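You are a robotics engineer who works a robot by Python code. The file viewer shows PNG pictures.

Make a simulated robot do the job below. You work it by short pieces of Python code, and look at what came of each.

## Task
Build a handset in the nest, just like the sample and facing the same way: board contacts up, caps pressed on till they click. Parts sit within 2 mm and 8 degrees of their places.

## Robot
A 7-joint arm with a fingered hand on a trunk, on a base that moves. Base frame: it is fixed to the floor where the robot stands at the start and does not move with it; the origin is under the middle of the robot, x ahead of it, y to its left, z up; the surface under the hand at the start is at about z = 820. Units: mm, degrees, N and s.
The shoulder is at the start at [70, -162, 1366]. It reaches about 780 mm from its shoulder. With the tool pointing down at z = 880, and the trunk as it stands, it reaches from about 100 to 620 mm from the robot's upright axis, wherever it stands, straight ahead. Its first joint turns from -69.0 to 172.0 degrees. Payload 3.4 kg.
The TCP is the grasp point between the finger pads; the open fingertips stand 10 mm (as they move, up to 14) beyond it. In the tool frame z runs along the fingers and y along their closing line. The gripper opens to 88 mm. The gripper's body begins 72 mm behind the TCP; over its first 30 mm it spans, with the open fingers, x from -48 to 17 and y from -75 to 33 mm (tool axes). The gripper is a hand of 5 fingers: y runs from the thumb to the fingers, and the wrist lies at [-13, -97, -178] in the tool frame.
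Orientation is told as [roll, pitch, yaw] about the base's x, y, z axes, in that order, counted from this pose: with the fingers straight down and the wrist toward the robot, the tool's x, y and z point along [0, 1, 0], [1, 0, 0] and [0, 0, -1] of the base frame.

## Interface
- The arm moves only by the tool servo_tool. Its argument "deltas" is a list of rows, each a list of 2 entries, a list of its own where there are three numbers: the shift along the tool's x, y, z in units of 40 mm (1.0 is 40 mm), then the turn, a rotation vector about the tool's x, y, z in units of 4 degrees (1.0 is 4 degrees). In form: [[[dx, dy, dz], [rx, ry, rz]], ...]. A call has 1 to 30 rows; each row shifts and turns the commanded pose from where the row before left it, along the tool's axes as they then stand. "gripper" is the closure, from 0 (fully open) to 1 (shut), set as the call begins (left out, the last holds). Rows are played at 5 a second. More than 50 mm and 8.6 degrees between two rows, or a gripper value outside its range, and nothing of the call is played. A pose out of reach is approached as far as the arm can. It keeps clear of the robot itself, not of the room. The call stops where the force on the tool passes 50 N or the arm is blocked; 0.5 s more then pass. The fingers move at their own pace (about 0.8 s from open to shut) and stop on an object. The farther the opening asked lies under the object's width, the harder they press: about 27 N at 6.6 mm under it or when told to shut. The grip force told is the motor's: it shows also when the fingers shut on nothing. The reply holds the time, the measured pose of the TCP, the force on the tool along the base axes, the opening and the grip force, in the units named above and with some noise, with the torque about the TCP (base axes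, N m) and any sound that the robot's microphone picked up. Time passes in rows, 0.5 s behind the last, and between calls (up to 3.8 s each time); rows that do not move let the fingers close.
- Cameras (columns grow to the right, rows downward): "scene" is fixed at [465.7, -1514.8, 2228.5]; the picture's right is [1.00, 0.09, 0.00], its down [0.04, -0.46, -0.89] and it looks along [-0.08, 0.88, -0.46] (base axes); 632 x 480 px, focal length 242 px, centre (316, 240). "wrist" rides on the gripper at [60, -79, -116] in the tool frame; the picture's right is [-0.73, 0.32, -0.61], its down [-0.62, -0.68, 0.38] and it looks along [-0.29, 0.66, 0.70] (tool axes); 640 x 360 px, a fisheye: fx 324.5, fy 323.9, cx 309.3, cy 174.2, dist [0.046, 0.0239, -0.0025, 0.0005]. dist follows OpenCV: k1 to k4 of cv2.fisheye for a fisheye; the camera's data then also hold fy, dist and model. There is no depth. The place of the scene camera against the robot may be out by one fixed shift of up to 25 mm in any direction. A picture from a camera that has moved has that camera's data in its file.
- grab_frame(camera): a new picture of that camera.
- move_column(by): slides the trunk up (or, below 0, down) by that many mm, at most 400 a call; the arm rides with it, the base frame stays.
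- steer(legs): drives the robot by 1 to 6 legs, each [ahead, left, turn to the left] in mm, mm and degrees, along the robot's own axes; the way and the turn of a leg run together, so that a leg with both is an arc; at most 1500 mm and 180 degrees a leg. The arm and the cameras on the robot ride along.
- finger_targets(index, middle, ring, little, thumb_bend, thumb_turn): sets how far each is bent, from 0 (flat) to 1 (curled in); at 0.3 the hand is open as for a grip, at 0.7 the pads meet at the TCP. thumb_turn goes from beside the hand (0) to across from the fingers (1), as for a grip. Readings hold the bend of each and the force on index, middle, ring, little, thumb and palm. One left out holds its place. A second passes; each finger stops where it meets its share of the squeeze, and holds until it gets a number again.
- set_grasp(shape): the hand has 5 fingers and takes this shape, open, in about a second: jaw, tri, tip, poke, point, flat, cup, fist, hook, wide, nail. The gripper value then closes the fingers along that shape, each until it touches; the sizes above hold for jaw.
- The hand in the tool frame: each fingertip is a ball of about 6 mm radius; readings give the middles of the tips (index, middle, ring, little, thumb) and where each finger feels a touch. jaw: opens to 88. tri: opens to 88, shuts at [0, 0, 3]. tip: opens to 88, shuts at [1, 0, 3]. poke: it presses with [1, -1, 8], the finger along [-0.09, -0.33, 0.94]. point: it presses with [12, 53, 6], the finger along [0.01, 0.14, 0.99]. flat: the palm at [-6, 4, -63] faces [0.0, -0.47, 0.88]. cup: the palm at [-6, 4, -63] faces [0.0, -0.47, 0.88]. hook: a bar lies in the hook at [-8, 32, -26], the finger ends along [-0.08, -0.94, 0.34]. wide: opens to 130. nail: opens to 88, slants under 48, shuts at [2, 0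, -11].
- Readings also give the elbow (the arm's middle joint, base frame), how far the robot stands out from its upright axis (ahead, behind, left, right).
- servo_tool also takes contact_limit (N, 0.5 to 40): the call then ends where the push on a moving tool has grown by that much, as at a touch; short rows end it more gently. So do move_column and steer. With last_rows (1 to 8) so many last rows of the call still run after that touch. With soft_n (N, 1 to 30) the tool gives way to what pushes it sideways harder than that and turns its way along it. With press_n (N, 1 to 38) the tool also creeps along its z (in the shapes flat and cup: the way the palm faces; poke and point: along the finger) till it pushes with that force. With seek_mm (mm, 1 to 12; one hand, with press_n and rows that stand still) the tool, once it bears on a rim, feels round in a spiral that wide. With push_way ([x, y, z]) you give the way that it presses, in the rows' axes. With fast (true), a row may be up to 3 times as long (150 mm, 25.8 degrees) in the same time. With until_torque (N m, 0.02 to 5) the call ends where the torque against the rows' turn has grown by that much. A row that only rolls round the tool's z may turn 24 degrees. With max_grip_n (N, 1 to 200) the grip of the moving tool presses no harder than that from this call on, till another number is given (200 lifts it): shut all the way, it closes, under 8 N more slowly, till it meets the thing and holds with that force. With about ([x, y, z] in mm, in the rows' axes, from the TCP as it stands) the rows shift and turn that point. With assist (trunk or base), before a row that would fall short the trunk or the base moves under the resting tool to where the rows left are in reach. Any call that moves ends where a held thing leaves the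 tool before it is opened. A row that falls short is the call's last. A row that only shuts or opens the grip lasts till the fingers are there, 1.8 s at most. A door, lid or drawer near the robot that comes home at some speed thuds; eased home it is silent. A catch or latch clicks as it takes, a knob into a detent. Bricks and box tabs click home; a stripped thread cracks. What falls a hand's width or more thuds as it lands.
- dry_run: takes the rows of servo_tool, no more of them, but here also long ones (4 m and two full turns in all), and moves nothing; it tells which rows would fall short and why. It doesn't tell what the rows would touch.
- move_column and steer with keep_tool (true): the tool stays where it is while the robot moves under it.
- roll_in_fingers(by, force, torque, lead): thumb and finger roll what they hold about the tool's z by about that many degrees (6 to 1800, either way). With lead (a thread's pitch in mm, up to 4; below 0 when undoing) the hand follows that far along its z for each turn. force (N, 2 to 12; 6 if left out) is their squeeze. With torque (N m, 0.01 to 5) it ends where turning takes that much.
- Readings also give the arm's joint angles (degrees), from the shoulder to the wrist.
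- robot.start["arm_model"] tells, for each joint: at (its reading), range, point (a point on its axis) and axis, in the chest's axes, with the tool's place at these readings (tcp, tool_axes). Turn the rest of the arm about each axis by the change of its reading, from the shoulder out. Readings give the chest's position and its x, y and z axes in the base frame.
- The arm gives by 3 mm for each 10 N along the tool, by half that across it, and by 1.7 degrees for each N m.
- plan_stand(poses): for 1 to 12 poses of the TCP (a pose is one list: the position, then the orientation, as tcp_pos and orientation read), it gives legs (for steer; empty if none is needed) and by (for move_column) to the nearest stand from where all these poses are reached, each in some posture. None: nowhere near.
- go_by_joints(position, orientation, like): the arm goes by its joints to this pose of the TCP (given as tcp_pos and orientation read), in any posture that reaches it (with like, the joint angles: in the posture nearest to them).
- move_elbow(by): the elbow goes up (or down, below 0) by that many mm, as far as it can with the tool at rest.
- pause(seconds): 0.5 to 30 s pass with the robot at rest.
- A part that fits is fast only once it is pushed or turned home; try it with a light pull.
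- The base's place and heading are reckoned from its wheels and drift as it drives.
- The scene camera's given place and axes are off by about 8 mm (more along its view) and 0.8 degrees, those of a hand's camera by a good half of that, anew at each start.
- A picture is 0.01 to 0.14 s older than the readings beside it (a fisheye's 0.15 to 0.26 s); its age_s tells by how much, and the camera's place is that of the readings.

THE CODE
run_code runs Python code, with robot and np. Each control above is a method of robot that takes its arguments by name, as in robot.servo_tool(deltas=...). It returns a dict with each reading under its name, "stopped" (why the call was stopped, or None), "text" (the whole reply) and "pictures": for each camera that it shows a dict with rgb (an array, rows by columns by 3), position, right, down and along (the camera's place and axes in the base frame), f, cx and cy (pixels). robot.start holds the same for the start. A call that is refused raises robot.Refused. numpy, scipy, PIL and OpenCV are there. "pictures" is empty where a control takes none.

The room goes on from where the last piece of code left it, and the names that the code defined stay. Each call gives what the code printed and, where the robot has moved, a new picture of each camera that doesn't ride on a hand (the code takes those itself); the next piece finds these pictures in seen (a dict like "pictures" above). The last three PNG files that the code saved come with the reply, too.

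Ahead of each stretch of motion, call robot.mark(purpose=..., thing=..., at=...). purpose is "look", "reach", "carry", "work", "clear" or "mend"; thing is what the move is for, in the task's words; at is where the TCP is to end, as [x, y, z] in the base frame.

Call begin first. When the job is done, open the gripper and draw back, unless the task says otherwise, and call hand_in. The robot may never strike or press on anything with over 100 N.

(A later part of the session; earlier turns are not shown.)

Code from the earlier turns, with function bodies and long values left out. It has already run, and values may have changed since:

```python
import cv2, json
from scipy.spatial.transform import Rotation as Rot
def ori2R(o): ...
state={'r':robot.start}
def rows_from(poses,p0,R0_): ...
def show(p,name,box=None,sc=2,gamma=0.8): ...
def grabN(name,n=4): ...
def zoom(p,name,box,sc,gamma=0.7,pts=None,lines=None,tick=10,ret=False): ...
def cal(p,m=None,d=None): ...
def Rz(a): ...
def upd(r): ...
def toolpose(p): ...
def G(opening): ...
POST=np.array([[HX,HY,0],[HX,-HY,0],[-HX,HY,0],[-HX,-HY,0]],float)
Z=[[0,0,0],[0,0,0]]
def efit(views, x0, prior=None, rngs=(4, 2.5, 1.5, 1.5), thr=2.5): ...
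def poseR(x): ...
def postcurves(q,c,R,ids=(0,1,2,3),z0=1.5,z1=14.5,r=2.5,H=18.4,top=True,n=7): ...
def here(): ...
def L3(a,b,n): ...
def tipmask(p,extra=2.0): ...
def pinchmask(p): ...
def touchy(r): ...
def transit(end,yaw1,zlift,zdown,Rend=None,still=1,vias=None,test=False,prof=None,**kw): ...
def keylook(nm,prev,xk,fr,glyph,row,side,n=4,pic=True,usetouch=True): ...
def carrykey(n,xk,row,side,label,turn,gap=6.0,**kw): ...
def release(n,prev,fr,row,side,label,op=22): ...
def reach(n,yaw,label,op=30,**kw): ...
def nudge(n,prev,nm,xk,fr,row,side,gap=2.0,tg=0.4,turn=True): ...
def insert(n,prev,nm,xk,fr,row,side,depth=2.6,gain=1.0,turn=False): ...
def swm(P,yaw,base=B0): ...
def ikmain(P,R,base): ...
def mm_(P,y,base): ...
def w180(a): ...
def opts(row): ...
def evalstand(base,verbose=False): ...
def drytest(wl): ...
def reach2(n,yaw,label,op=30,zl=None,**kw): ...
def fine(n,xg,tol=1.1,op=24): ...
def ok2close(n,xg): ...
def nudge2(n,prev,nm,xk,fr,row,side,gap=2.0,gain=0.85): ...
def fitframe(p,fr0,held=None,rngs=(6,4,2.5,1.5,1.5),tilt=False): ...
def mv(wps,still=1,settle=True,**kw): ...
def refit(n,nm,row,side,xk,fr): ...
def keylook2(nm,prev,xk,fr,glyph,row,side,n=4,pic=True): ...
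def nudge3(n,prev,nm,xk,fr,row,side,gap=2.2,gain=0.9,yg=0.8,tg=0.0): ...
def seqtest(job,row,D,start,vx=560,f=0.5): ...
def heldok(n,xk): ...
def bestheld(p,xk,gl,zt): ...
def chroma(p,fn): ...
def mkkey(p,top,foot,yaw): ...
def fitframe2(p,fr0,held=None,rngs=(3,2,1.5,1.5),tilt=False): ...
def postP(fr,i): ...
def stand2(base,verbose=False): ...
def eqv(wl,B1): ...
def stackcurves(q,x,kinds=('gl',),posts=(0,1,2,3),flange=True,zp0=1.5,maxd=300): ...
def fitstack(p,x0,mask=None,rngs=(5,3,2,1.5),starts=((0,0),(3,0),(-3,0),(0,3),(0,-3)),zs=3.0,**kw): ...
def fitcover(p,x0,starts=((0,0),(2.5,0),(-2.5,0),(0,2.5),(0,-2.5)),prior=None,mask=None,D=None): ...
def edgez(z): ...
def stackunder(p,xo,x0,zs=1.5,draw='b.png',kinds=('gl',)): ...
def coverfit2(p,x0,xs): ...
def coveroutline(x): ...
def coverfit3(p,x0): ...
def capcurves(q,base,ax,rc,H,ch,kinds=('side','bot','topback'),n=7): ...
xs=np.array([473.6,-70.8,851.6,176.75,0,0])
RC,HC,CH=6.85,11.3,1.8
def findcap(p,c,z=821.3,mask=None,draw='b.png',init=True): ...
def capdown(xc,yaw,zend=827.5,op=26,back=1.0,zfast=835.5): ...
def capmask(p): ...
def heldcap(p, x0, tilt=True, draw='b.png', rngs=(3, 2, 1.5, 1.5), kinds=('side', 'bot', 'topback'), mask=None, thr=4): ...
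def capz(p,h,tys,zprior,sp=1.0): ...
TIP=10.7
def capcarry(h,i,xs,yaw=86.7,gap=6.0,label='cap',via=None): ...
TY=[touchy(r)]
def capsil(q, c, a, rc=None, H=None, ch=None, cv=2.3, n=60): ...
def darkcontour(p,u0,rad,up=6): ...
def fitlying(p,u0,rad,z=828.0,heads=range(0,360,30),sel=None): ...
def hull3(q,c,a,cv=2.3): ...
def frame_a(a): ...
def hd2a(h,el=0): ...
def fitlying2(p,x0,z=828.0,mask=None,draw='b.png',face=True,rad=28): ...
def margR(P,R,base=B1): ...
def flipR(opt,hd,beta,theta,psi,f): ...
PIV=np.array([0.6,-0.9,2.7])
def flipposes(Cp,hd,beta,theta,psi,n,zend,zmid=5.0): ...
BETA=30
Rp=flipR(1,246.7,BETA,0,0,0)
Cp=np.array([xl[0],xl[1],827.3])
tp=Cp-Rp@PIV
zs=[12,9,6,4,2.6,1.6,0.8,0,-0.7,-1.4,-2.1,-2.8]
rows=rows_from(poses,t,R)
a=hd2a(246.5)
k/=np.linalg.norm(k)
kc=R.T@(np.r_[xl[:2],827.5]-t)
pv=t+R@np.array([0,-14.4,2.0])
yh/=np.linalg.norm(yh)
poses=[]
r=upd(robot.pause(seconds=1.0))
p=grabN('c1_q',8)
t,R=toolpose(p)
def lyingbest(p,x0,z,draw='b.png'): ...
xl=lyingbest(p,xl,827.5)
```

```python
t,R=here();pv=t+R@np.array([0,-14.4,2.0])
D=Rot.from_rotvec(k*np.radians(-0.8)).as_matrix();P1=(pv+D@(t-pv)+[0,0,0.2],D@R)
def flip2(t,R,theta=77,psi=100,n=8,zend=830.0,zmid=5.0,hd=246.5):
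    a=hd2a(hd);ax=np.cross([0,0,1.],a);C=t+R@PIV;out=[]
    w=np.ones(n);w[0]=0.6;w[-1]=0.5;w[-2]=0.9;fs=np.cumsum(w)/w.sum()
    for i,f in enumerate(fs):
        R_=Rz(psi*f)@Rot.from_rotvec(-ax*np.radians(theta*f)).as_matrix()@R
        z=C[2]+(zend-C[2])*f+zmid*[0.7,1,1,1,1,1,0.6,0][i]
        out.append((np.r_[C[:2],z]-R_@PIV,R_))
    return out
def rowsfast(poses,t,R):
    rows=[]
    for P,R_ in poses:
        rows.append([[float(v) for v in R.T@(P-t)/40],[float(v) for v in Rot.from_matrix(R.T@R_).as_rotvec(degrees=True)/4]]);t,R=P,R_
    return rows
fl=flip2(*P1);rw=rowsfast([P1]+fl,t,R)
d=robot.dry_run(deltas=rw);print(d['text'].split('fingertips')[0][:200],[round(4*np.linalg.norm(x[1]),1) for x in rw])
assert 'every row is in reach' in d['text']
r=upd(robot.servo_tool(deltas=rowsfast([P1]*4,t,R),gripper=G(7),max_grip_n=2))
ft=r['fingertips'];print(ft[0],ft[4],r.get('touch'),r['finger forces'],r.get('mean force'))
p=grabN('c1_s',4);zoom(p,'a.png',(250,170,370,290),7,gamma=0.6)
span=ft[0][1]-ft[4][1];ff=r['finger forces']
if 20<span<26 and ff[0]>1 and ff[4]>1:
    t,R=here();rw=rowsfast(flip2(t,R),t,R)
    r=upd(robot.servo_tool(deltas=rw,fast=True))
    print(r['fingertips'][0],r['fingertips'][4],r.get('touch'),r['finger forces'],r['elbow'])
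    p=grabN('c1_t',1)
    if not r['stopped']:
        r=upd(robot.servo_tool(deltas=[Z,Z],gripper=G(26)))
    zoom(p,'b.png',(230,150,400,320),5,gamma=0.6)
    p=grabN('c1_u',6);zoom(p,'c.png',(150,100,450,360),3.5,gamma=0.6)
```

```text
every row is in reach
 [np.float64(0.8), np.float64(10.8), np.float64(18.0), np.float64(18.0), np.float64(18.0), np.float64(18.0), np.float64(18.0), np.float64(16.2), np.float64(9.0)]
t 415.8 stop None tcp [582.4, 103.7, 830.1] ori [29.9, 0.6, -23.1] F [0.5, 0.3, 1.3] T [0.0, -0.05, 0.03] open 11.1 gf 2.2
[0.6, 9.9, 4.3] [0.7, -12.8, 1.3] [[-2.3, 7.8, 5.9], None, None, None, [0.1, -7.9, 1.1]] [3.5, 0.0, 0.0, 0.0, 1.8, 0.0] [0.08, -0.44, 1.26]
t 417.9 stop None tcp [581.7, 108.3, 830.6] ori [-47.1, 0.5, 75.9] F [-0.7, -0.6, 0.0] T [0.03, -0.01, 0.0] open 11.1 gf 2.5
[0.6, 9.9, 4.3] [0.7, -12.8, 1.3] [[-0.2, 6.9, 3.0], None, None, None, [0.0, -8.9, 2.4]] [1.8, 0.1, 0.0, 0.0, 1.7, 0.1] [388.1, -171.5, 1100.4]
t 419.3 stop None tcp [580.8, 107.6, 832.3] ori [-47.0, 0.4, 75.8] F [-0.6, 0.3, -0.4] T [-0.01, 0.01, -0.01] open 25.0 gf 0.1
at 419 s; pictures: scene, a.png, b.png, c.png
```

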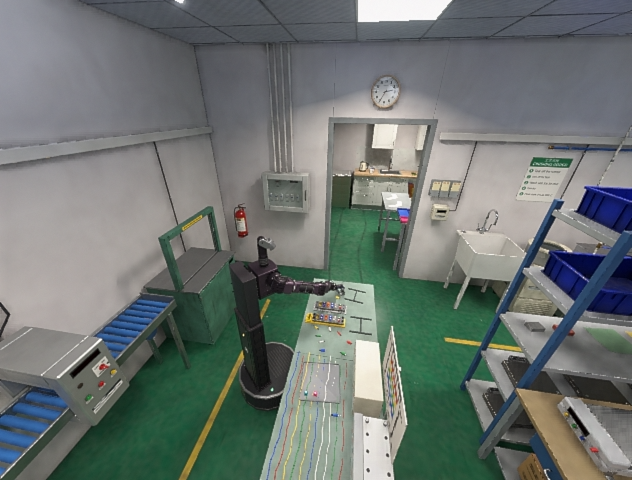

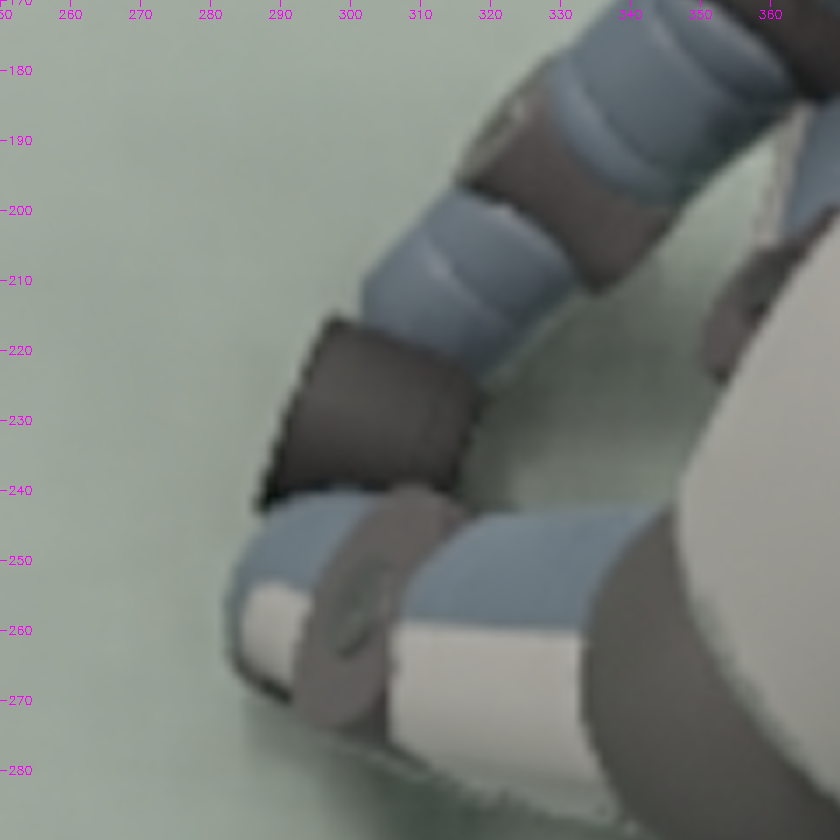

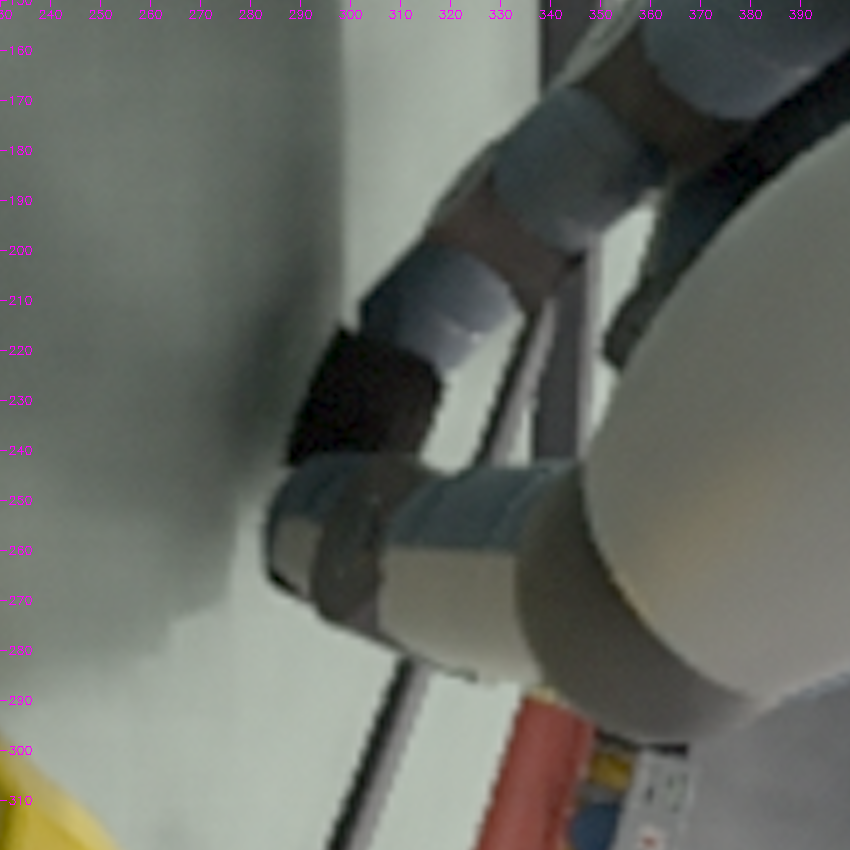

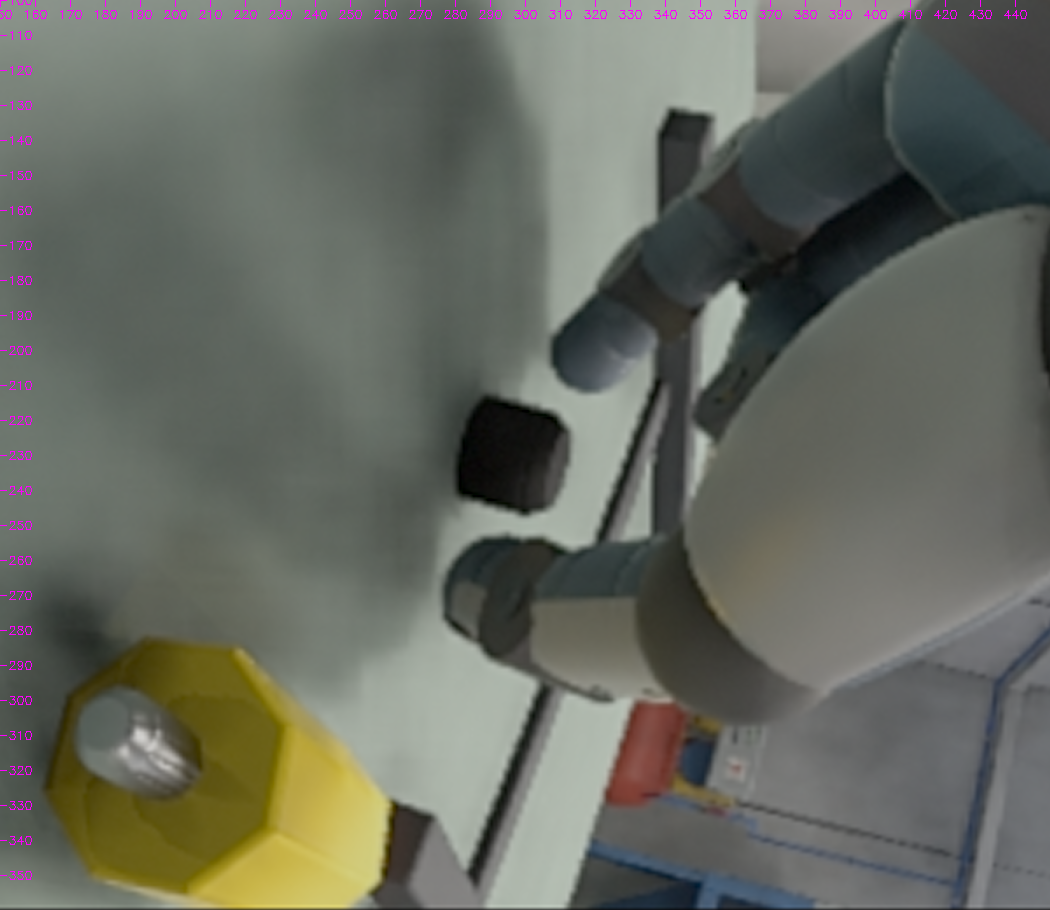

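```python
q=cal(p);t,R=toolpose(p)
x,inf=efit([(q,lambda x:capcurves(q,[x[0],x[1],x[2]],[0,0,1],RC,HC,CH),tipmask(p))],[582,107.5,821],rngs=(6,4,2,1.5),thr=5,prior=lambda x:np.r_[(x[2]-820.7)*0.5])
print(x,inf['n'],inf['mad'],t+R@PIV)
t,R=here();C0=t+R@PIV;R1=ori2R([0,0,86.7]);C1=np.r_[(C0[:2]+x[:2])/2,830.5]
n=9;w=np.ones(n);w[0]=0.5;w[-1]=0.4;fs=np.cumsum(w)/w.sum();rv=Rot.from_matrix(R1@R.T).as_rotvec()
poses=[]
for f in fs:
    R_=Rot.from_rotvec(rv*f).as_matrix()@R;poses.append((C0+(C1-C0)*f+[0,0,2.5*np.sin(np.pi*f)**0.6]-R_@PIV,R_))
rw=rowsfast(poses,t,R);d=robot.dry_run(deltas=rw);assert 'every row is in reach' in d['text'],d['text']
r=upd(robot.servo_tool(deltas=rw));r=upd(robot.pause(seconds=0.5));print(r.get('touch'),r['joint angles'])
p=grabN('c1_v',8)
xc=findcap(p,x,z=820.3,mask=pinchmask(p),init=False)
zoom(p,'a.png',(150,100,450,360),3.5,gamma=0.6)
```

```text
[579.26729491 104.89285898 821.28124675] 33 0.143615743401645 [582.09234921 106.33089731 830.02421181]
Traceback (most recent call last):
  File "code218", line 9, in <module>
    rw=rowsfast(poses,t,R);d=robot.dry_run(deltas=rw);assert 'every row is in reach' in d['text'],d['text']
                                                             ^^^^^^^^^^^^^^^^^^^^^^^^^^^^^^^^^^^^
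AssertionError: would fall short: row 8 (row 8: the arm is stretched; short by 1.0 mm and 5.0 degrees; the last pose is in reach with the trunk moved by -50.0 mm; with assist the robot looks for a place from which the rows are in reach)
fingertips at the last pose, as now bent (base frame): [[583.0, 125.0, 829.0], [589.0, 103.0, 873.0], [602.0, 99.0, 879.0], [611.0, 98.0, 885.0], [581.0, 87.0, 831.0]]
at 419 s; pictures: scene
```

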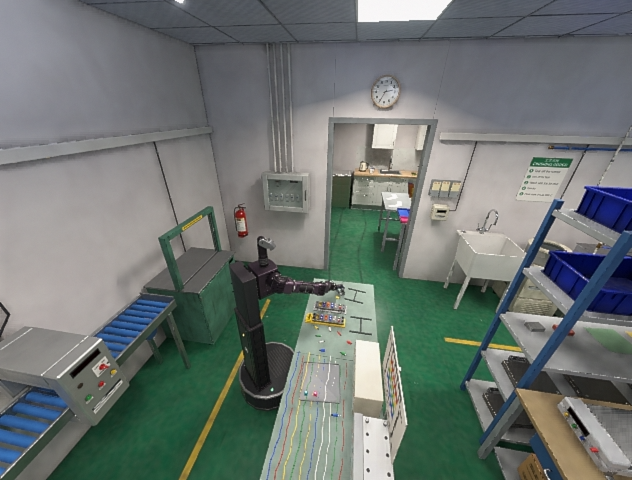

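```python
print([(y,round(margR(np.array([581,106,831.]),ori2R([0,0,y])))) for y in (40,50,60,70,76,86)])
for yw in (66,60,52):
    t,R=here();C0=t+R@PIV;R1=ori2R([0,0,yw]);C1=np.r_[(C0[:2]+x[:2])/2,830.5]
    rv=Rot.from_matrix(R1@R.T).as_rotvec();poses=[]
    for f in fs:
        R_=Rot.from_rotvec(rv*f).as_matrix()@R;poses.append((C0+(C1-C0)*f+[0,0,2.5*abs(np.sin(np.pi*f))**0.6]-R_@PIV,R_))
    rw=rowsfast(poses,t,R);d=robot.dry_run(deltas=rw+[[[0,0,0.2],[0,0,0]]])
    print(yw,d['text'][:100])
    if 'every row is in reach' in d['text']: break
assert 'every row is in reach' in d['text']
r=upd(robot.servo_tool(deltas=rw));r=upd(robot.pause(seconds=0.5));print(r.get('touch'),r['joint angles'])
p=grabN('c1_v',8)
xc=findcap(p,x,z=820.3,mask=pinchmask(p),init=False)
zoom(p,'a.png',(150,100,450,360),3.5,gamma=0.6)
```

```text
[(40, 40), (50, 37), (60, 32), (70, -99), (76, -99), (86, -99)]
66 every row is in reach
fingertips at the last pose, as now bent (base frame): [[590.0, 123.0, 821.0],
t 421.6 stop None tcp [582.4, 105.6, 833.1] ori [-0.1, 0.0, 66.4] F [0.8, -0.4, -0.6] T [-0.01, 0.0, 0.02] open 25.0 gf 0.1
t 422.1 stop None tcp [582.4, 105.5, 833.0] ori [-0.2, 0.0, 66.4] F [-0.3, -0.5, -0.4] T [-0.01, -0.01, 0.02] open 25.0 gf 0.1
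None [66.7, 19.5, -84.8, 30.0, 93.2, -33.7, -19.3]
cap [582.16 105.86] 26 0.32 in tool [ 0.35  0.21 12.7 ]
at 422 s; pictures: scene, b.png, a.png
```

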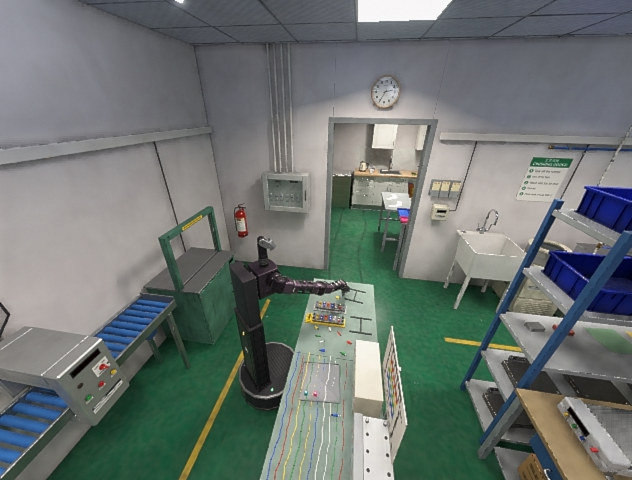

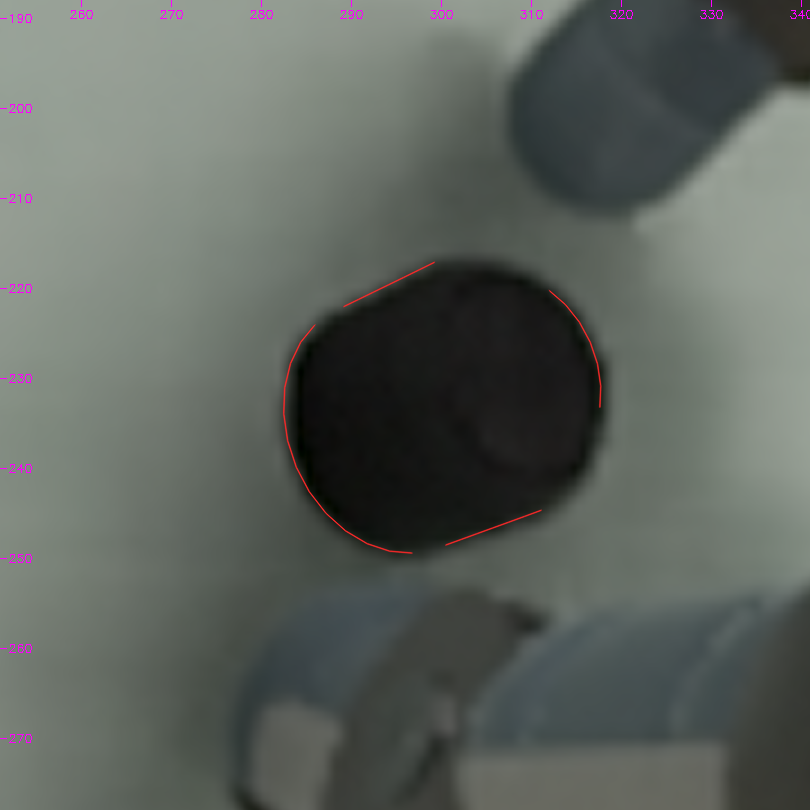

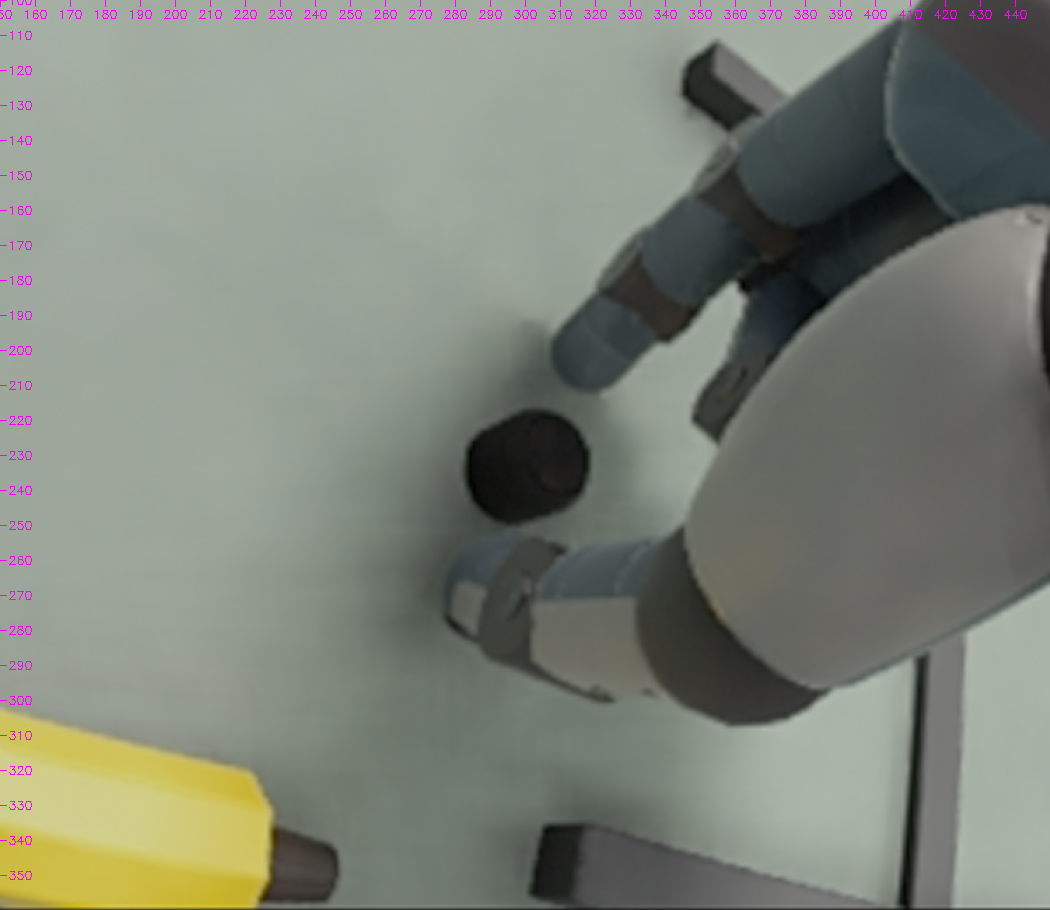

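```python
def capfine(p,xc,want=(0.6,-0.7,10.6),op=19):
    t,R=toolpose(p);d=R.T@(xc-t)-np.array(want)
    t,R=here();r=mv([(t+R@d,R)],v=2,acc=2,vend=1.5,gripper=G(op),contact_limit=2.5)
    print(r.get('touch'),r['finger forces']);return r
def capclose(n,h0,F=2):
    global TY
    r=upd(robot.servo_tool(deltas=[Z]*4,gripper=G(7),max_grip_n=F));TY=[touchy(r)]
    print(r['fingertips'][0],r['fingertips'][4],r.get('touch'),r['finger forces'])
    p=grabN(n+'_h',8)
    h=heldcap(p,np.r_[h0,0,0])
    if TY[0] is not None: h=capz(p,h,TY,h0[2])
    return h
r=capfine(p,xc)
p=grabN('c1_w',8)
xc=findcap(p,xc,z=820.3,mask=pinchmask(p),init=False,draw='a.png')
t,R=toolpose(p);h0=R.T@(xc-t)
if abs(h0[0]-0.6)<0.8 and 9.6<h0[2]<11.6 and not r.get('touch'): h=capclose('c1',h0)
```

```text
t 423.0 stop None tcp [583.3, 105.9, 830.1] ori [-0.1, 0.0, 66.4] F [0.3, 0.7, -0.5] T [0.02, -0.01, -0.01] open 21.3 gf 0.1
   q [66.4, 18.6, -83.9, 27.9, 94.1, -33.9, -21.4]
t 423.5 stop None tcp [583.4, 105.8, 830.3] ori [-0.2, 0.0, 66.4] F [0.1, -0.4, -0.7] T [-0.02, -0.01, -0.02] open 19.2 gf 0.0
[[2.2, 17.3, 9.9], None, None, None, None] [0.2, 0.0, 0.0, 0.0, 0.1, 0.1]
cap [582.12 105.88] 25 0.19 in tool [ 1.22 -0.46 10.  ]
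at 424 s; pictures: scene, a.png
```

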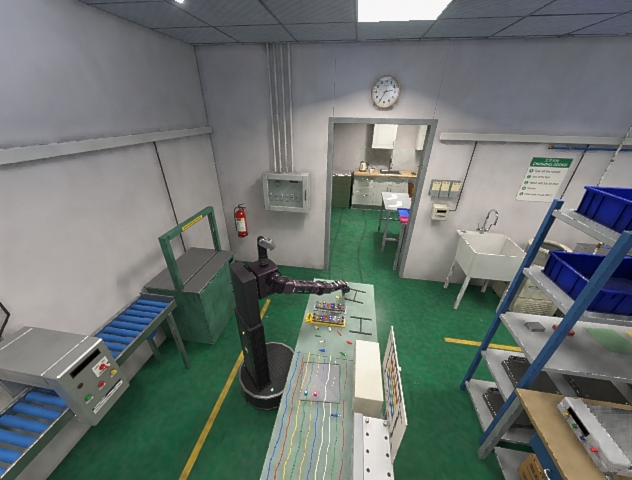

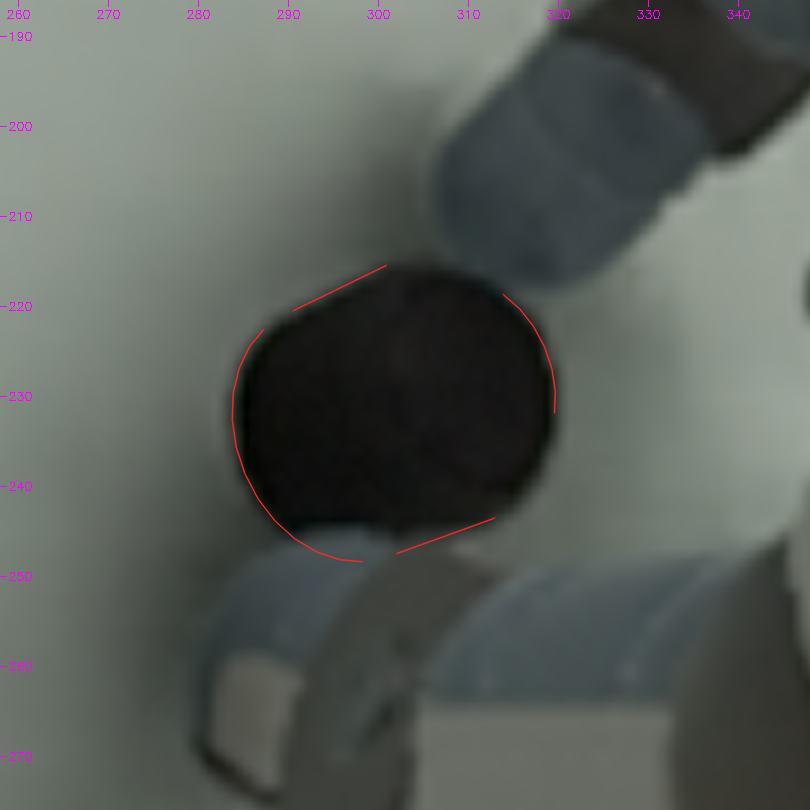

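```python
r=upd(robot.servo_tool(deltas=[[[0.35/40,0,-0.5/40],[0,0,0]],Z,Z,Z],gripper=G(7),max_grip_n=2));TY=[touchy(r)]
print(r['fingertips'][0],r['fingertips'][4],r.get('touch'),r['finger forces'])
p=grabN('c1_h',8)
h=heldcap(p,np.array([0.8,-0.5,10.5,0,0]))
if TY[0] is not None: h=capz(p,h,TY,10.5,0.6)
```

```text
t 424.7 stop None tcp [583.0, 106.8, 830.2] ori [-0.2, 0.0, 66.4] F [0.0, 0.2, -0.2] T [0.0, 0.03, 0.07] open 10.2 gf 2.0
[0.7, 10.8, 2.9] [-0.1, -13.1, 2.9] [[0.8, 6.6, 3.0], None, None, None, [0.2, -8.2, 2.4]] [2.5, 0.0, 0.0, 0.1, 2.1, 0.0]
held [ 1.08 -0.32 10.5  -0.15  0.29] 22 0.12 [(7, 0.0), (0, None), (8, -0.75), (7, -0.15)]
  z by touch 9.72 prior 10.50 -> 10.20 [ 1.22 -0.51 10.2  -0.15  0.29]
at 425 s; pictures: scene, b.png
```

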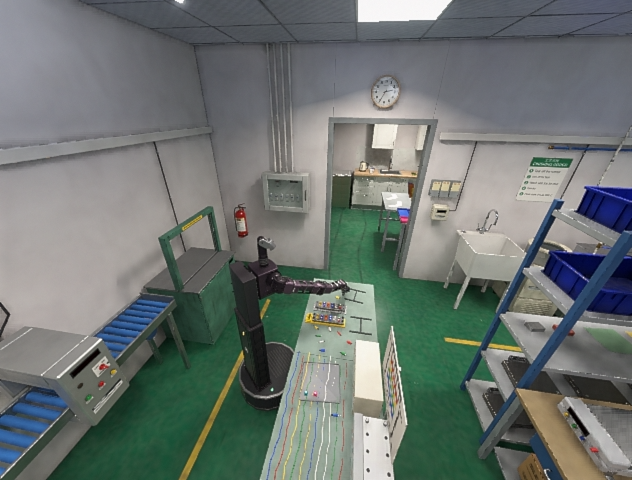

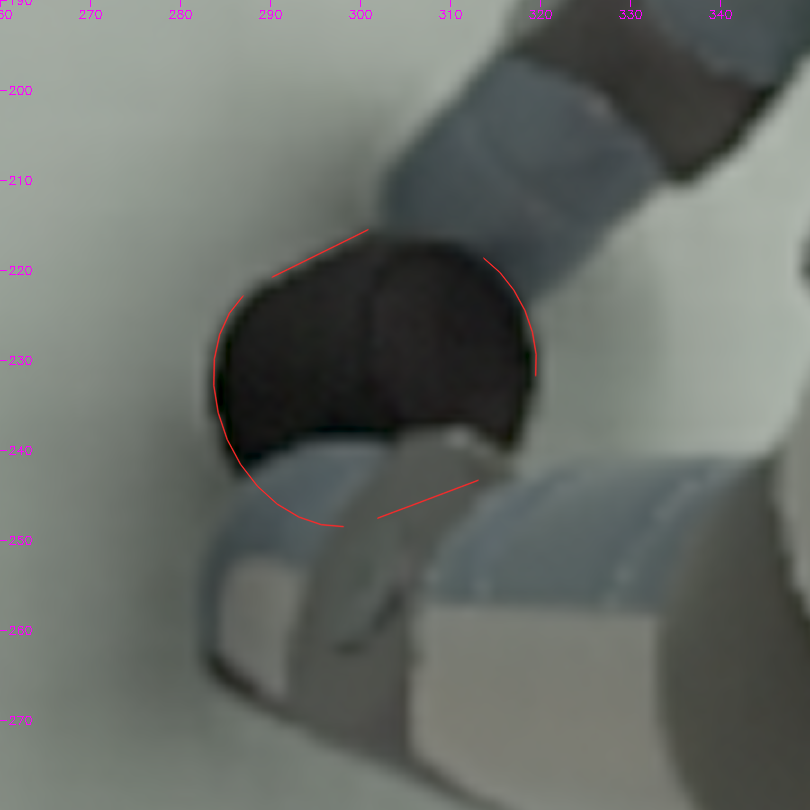

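```python
def capcarry(h,i,xs,yaw=86.7,gap=5.0,label='cap',via=None,zl=852):
    t,R=here();R1=ori2R([0,0,yaw]);P=postP(xs,i)+[0,0,TIP+gap];end=P-R1@h[:3]
    robot.mark(purpose='carry',thing=label,at=[float(end[0]),float(end[1]),float(end[2]-gap-7)])
    wps=[([t[0],t[1],zl],R)]+(via or [])+[([end[0],end[1],889],R1),(end,R1)]
    return mv(wps,v=34,w=7,acc=9,blend=16,vend=3,still=0)
r=capcarry(h,0,xs,label='cap 1',via=[([581,5,888],84)])
print(r['fingertips'][0],r['fingertips'][4],r.get('touch'),r['finger forces'])
p=grabN('c1_1',8)
if not r['stopped']:
    TY.append(touchy(r));h=heldcap(p,h)
zoom(p,'a.png',(130,90,420,360),4,gamma=0.6)
```

```text
t 427.2 stop None tcp [582.8, -59.5, 878.9] ori [0.0, 0.3, 86.6] F [-0.5, -0.7, -0.6] T [0.02, -0.01, 0.01] open 10.4 gf 2.5
   q [63.8, 54.6, -80.7, 68.8, 104.7, -42.6, -42.0]
t 427.7 stop None tcp [582.7, -59.4, 879.0] ori [-0.1, 0.3, 86.6] F [-0.5, 0.7, 0.0] T [0.06, -0.02, 0.02] open 10.4 gf 1.7
[0.5, 10.8, 3.6] [-0.1, -12.0, 2.1] [[0.0, 5.9, 3.1], None, None, None, [1.5, -7.3, 1.9]] [1.9, 0.0, 0.0, 0.0, 1.8, 0.0]
held [ 1.43  0.04 10.2   0.46  0.82] 22 0.14 [(7, -0.05), (0, None), (8, -0.14), (7, -0.12)]
at 428 s; pictures: scene, b.png, a.png
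```

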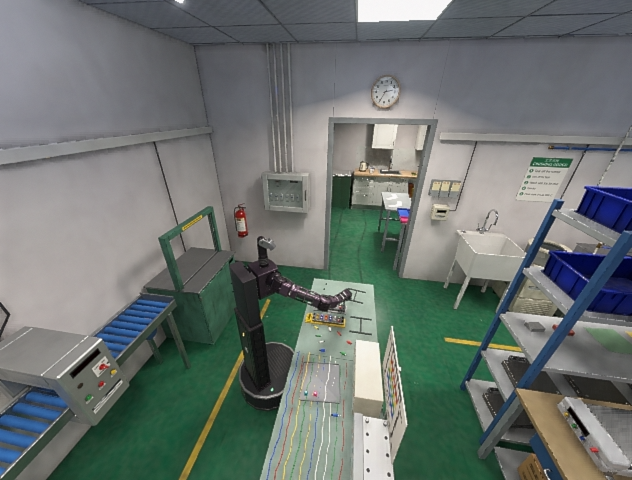

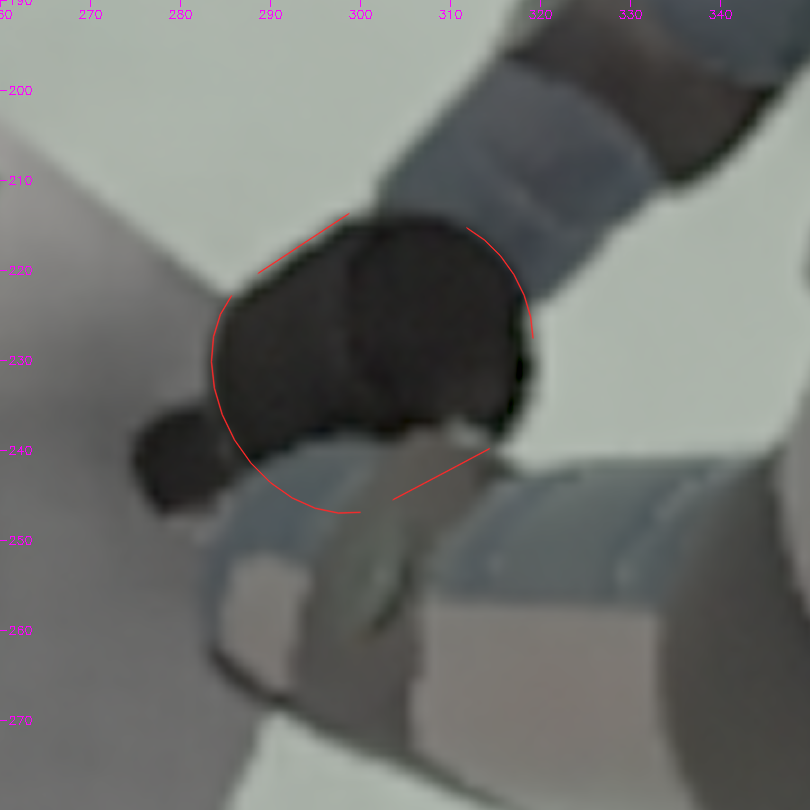

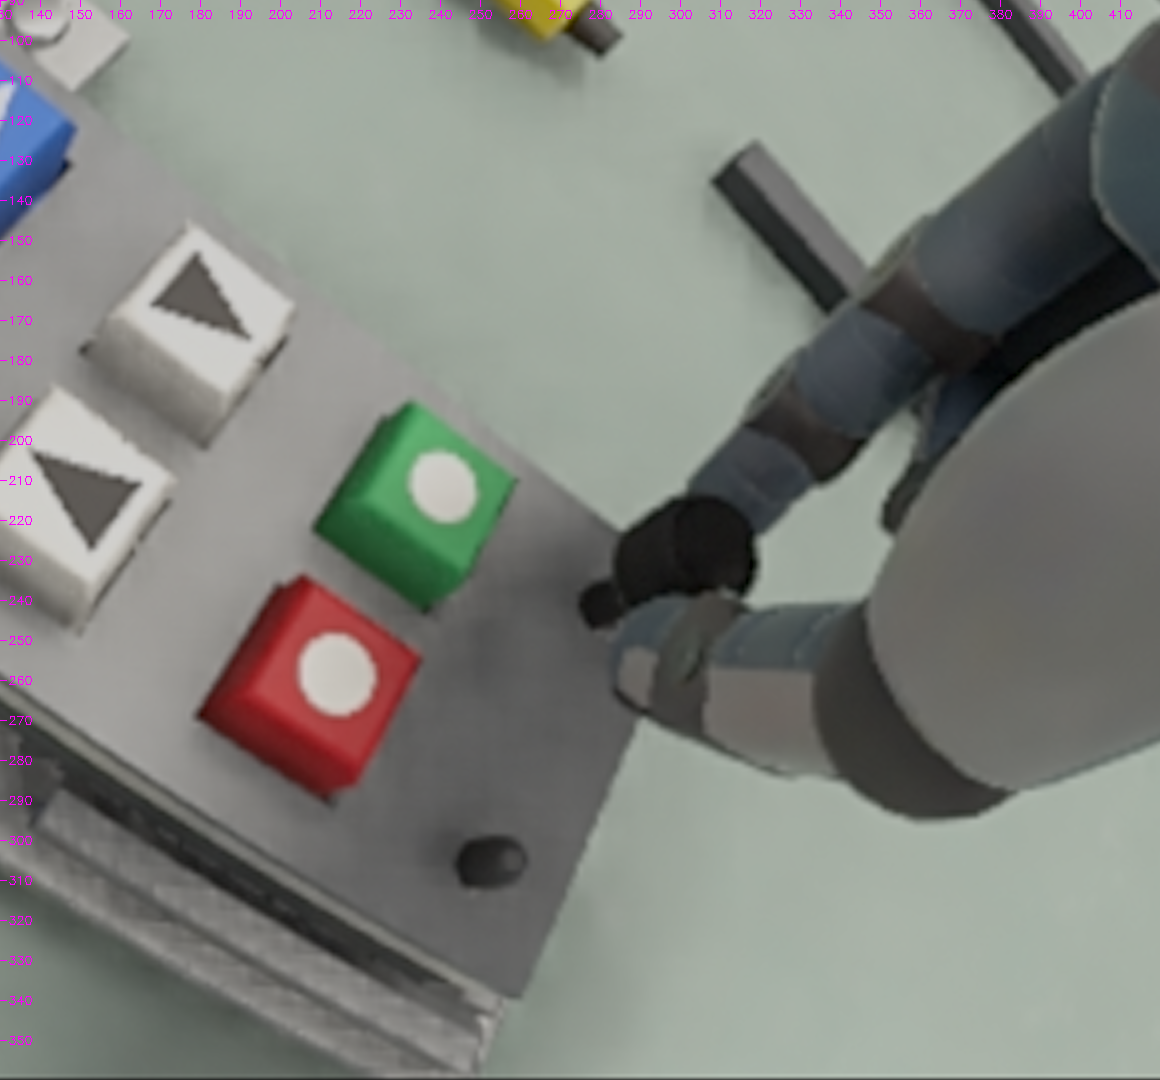

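```python
COV=3.3
def handmask(p,h=None):
    m=pinchmask(p).astype(np.uint8);t,R=toolpose(p);q=cal(p)
    if h is not None:
        a=R@np.array([h[3],h[4],-10.]);a/=np.linalg.norm(a)
        S=capsil(q,t+R@h[:3]+a*HC/2,a);mm=np.zeros_like(m);cv2.fillConvexPoly(mm,np.round(S).astype(np.int32),1);m|=cv2.dilate(mm,np.ones((5,5),np.uint8))
    return m>0
CAPPED=[]
def fittop(p,x0,h=None,draw='a.png',box=(130,130,350,360),zs=1.5):
    q=cal(p);M=handmask(p,h);best=None
    for i in CAPPED:
        S=capsil(q,postP(x0,i)+[0,0,COV+HC/2],[0,0,1],rc=RC+2.5,H=HC+4);mm=np.zeros((360,640),np.uint8);cv2.fillConvexPoly(mm,np.round(S).astype(np.int32),1);M=M|(mm>0)
    for dx,dy in ((0,0),(2,0),(-2,0),(0,2),(0,-2)):
        x=np.r_[x0[:4],0,0];x[0]+=dx;x[1]+=dy
        for rg in ((4,3),(2,1.5)):
            R0=poseR(x);cs=stackcurves(q,x,posts=(),flange=False,maxd=240)
            ids=[i for i in range(4) if i not in CAPPED and np.linalg.norm(postP(x,i)-q['position'])<240]
            pc=[(k-x[:3])@R0 for k in postcurves(q,x[:3]+[0,0,COV],R0,ids=ids,z0=0.8,z1=4.5,r=2.95,top=False,n=6)]
            e=1 if (R0.T@(toolpose(p)[0]-x[:3]))[0]>0 else -1
            ed=[L3((e*117,-26,COV),(e*117,26,COV),14),L3((e*112,-29,COV),(e*50,-29,COV),14)]
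            allc=cs+pc+pc+ed
            x,inf=efit([(q,lambda y:[k@poseR(y).T+y[:3] for k in allc],M)],x,rngs=rg,thr=7,prior=lambda y:np.r_[y[4:6]*100,(y[2]-x0[2])*0.4/zs,(y[3]-176.75)*0.4/0.15])
        sc=inf['n']/(1+2*inf['mad'])
        if best is None or sc>best[0]: best=(sc,x,inf)
    _,x,inf=best
    print('stack',x[:4].round(2),inf['n'],'%.2f'%inf['mad'])
    if draw: zoom(p,draw,box,4.5,gamma=0.55,lines=inf['lines'][0])
    return x
def postfine(p,x,i,h):
    q=cal(p);P=postP(x,i)+[0,0,COV]
    y,inf=efit([(q,lambda y:postcurves(q,np.r_[y,P[2]]-POST[0],np.eye(3),ids=(0,),z0=0.8,z1=4.5,r=2.95,top=False,n=6),handmask(p,h))],P[:2],rngs=(2,1.5),thr=6,prior=lambda y:(y-P[:2])*0.4/0.5)
    print(' post',P.round(2),'->',y.round(2),inf['n'],'%.2f'%inf['mad']);return np.r_[y,P[2]-COV+TIP]
def caperr(p,h,Pt):
    t,R=toolpose(p);e=t+R@h[:3]-Pt;print(' ERR cap base - post tip',e.round(2));return e
h=capz(p,h,[touchy(r)],10.2,0.5)
xs1=fittop(p,xs,h);Pt=postfine(p,xs1,0,h);e=caperr(p,h,Pt)
if np.abs(e[:2]).max()<4 and 2<e[2]<9:
    t,R=here();r=mv([(t-[e[0]*0.9,e[1]*0.9,e[2]-1.8],R)],v=3,acc=3,vend=2,still=0)
    print(r['fingertips'][0],r['fingertips'][4],r.get('touch'),r['finger forces'])
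    p=grabN('c1_2',8);h=heldcap(p,h);h=capz(p,h,[touchy(r)],h[2],0.5)
    xs1=fittop(p,xs1,h,draw='c.png');Pt=postfine(p,xs1,0,h);e=caperr(p,h,Pt)
```

```text
z by touch 8.41 prior 10.20 -> 9.66 [ 1.69 -0.32  9.66  0.46  0.82]
stack [473.42 -72.66 851.93 176.88] 259 0.22
 post [581.24 -60.51 855.23] -> [581.29 -60.55] 14 0.14
 ERR cap base - post tip [-0.31  0.88  6.72]
t 428.6 stop None tcp [582.7, -58.7, 874.3] ori [-0.1, 0.3, 86.6] F [-0.1, -1.1, -0.6] T [0.0, -0.02, 0.0] open 10.4 gf 2.2
   q [63.3, 54.5, -80.6, 68.6, 104.8, -42.2, -42.3]
t 429.1 stop None tcp [582.7, -58.7, 874.2] ori [-0.1, 0.3, 86.6] F [0.0, -0.5, -0.2] T [-0.03, 0.01, 0.01] open 10.4 gf 2.7
[0.5, 10.8, 3.6] [-0.1, -12.0, 2.1] [[1.1, 5.7, 2.9], None, None, None, [1.4, -6.3, 2.4]] [1.9, 0.0, 0.0, 0.0, 1.8, 0.0]
held [ 1.63 -0.31  9.66  0.54  0.83] 20 0.14 [(7, -0.02), (0, None), (6, -0.08), (7, -0.02)]
  z by touch 9.08 prior 9.66 -> 9.48 [ 1.71 -0.42  9.48  0.54  0.83]
stack [474.08 -71.35 851.19 176.91] 241 0.31
 post [581.9  -59.15 854.49] -> [582.08 -59.18] 6 0.16
 ERR cap base - post tip [-1.11  0.1   2.82]
at 429 s; pictures: scene, a.png, b.png, c.png
```

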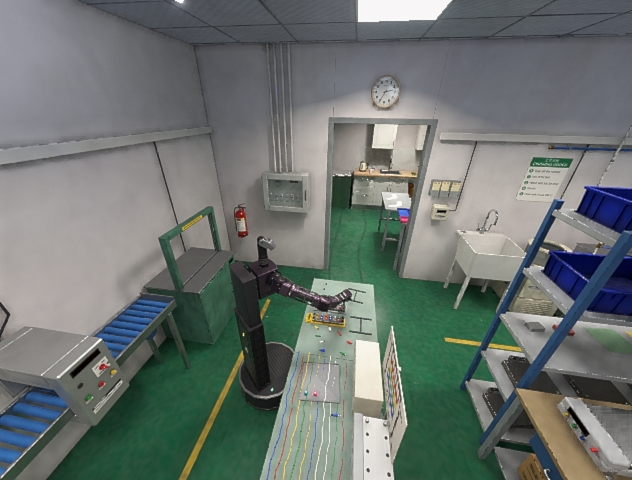

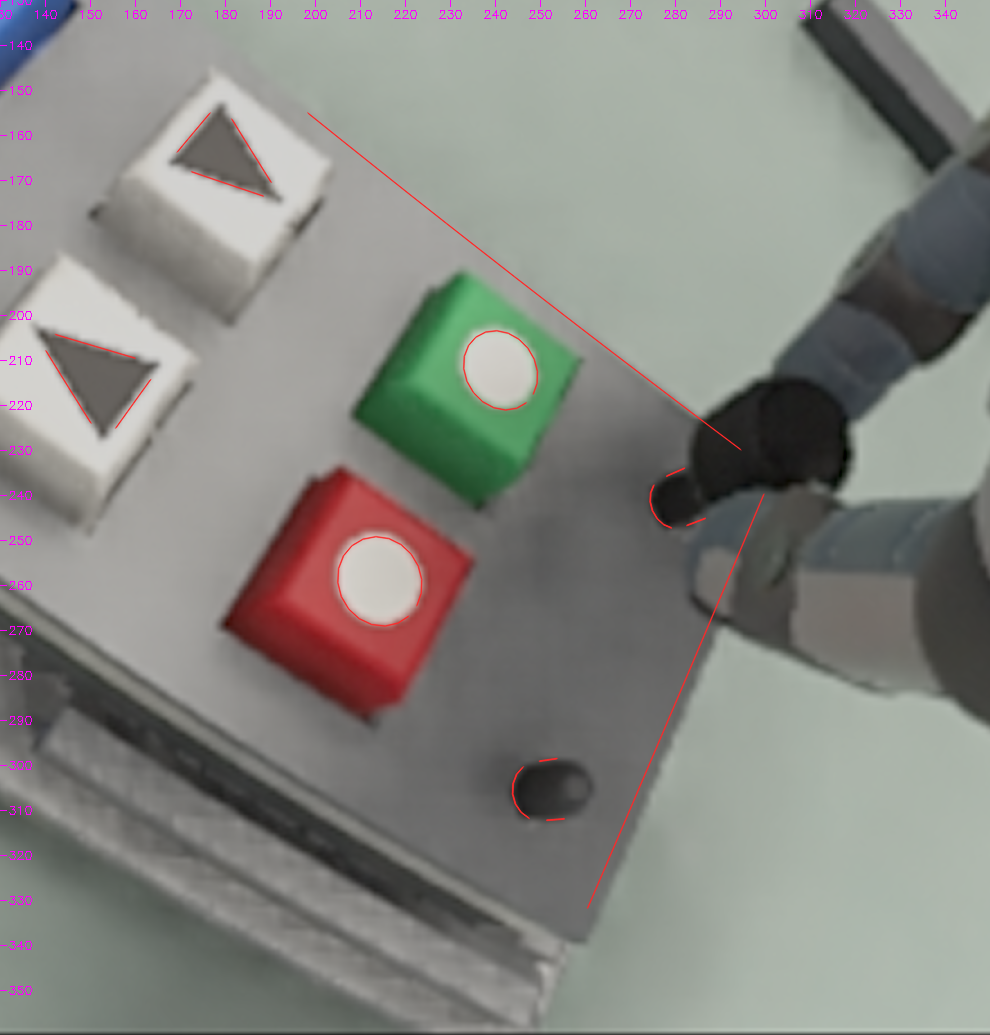

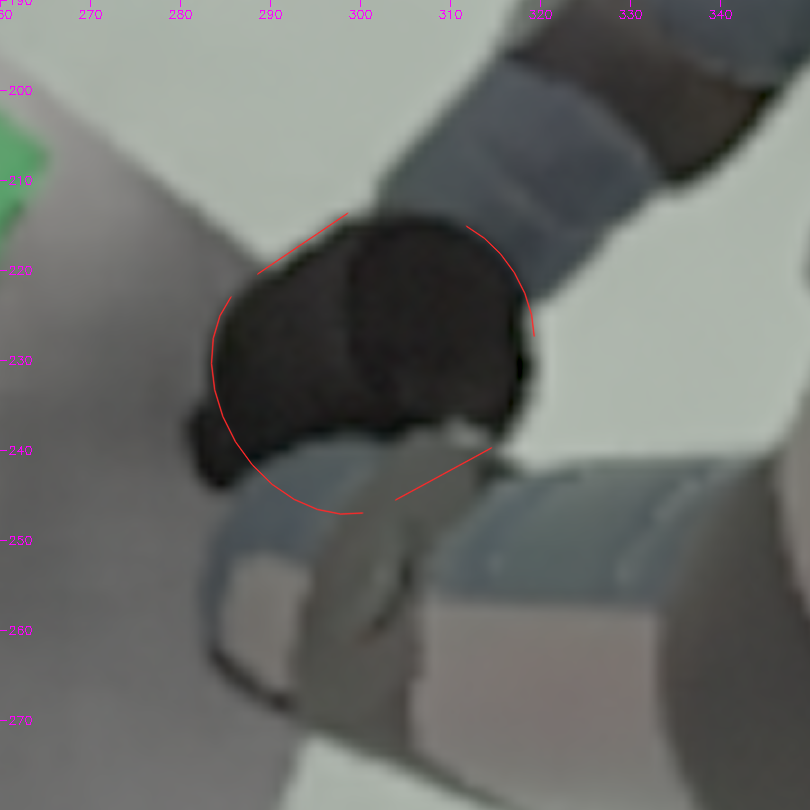

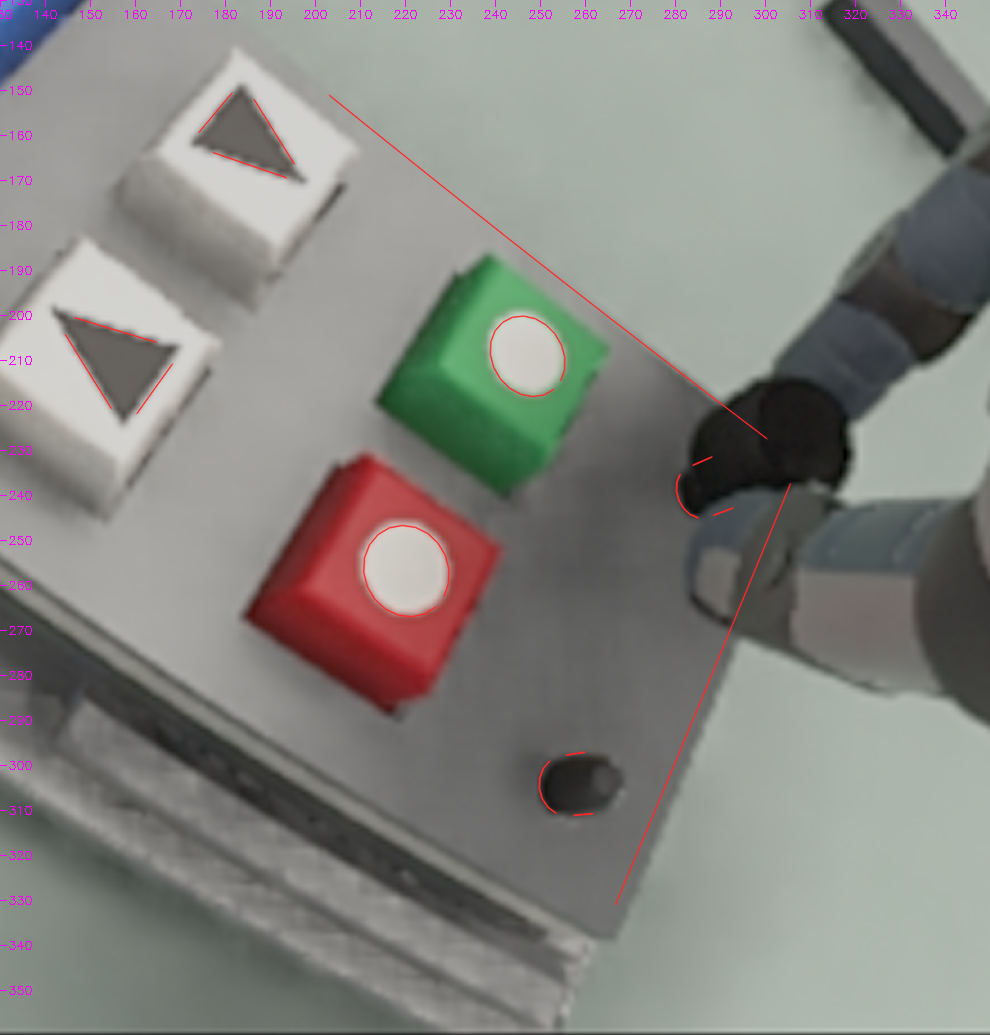

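```python
print(h, xs1, Pt, e, here())
```

```text
[ 1.70849055 -0.42336664  9.48289397  0.54064189  0.83344566] [474.08087038 -71.354348   851.19350549 176.90942559   0.00001795   0.00115961] [582.08194557 -59.17717264 861.89350549] [-1.10691948  0.09638786  2.82477919] (array([582.7, -58.7, 874.2]), array([[-0.99820666,  0.0598589 ,  0.0006111 ],
       [ 0.05985381,  0.9981868 , -0.00637416],
       [-0.00099154, -0.00632615, -0.9999795 ]]))
at 429 s; pictures: none, as the robot has not moved
```

```python
p=grabN('c1_3',8)
show(p,'c.png',sc=2,gamma=0.6)
h2=heldcap(p,h); xs2=fittop(p,xs1,h2); Pt2=postfine(p,xs2,0,h2); e2=caperr(p,h2,Pt2)
print(state['r']['fingertips'],state['r'].get('touch'),state['r']['finger forces'])
```

```text
(wps, still=1, settle=True, **kw)
(poses, p0, R0_)
held [ 1.7  -0.44  9.48  0.56  0.84] 20 0.11 [(7, -0.02), (0, None), (6, -0.1), (7, -0.01)]
stack [474.08 -71.35 851.19 176.91] 241 0.31
 post [581.89 -59.15 854.49] -> [582.08 -59.17] 6 0.15
 ERR cap base - post tip [-1.09  0.08  2.83]
[[0.5, 10.8, 3.6], [-6.8, -2.3, -41.9], [-21.6, -5.7, -49.4], [-31.4, -5.6, -54.2], [-0.1, -12.0, 2.1]] [[1.1, 5.7, 2.9], None, None, None, [1.4, -6.3, 2.4]] [1.9, 0.0, 0.0, 0.0, 1.8, 0.0]
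at 429 s; pictures: c.png, b.png, a.png
```

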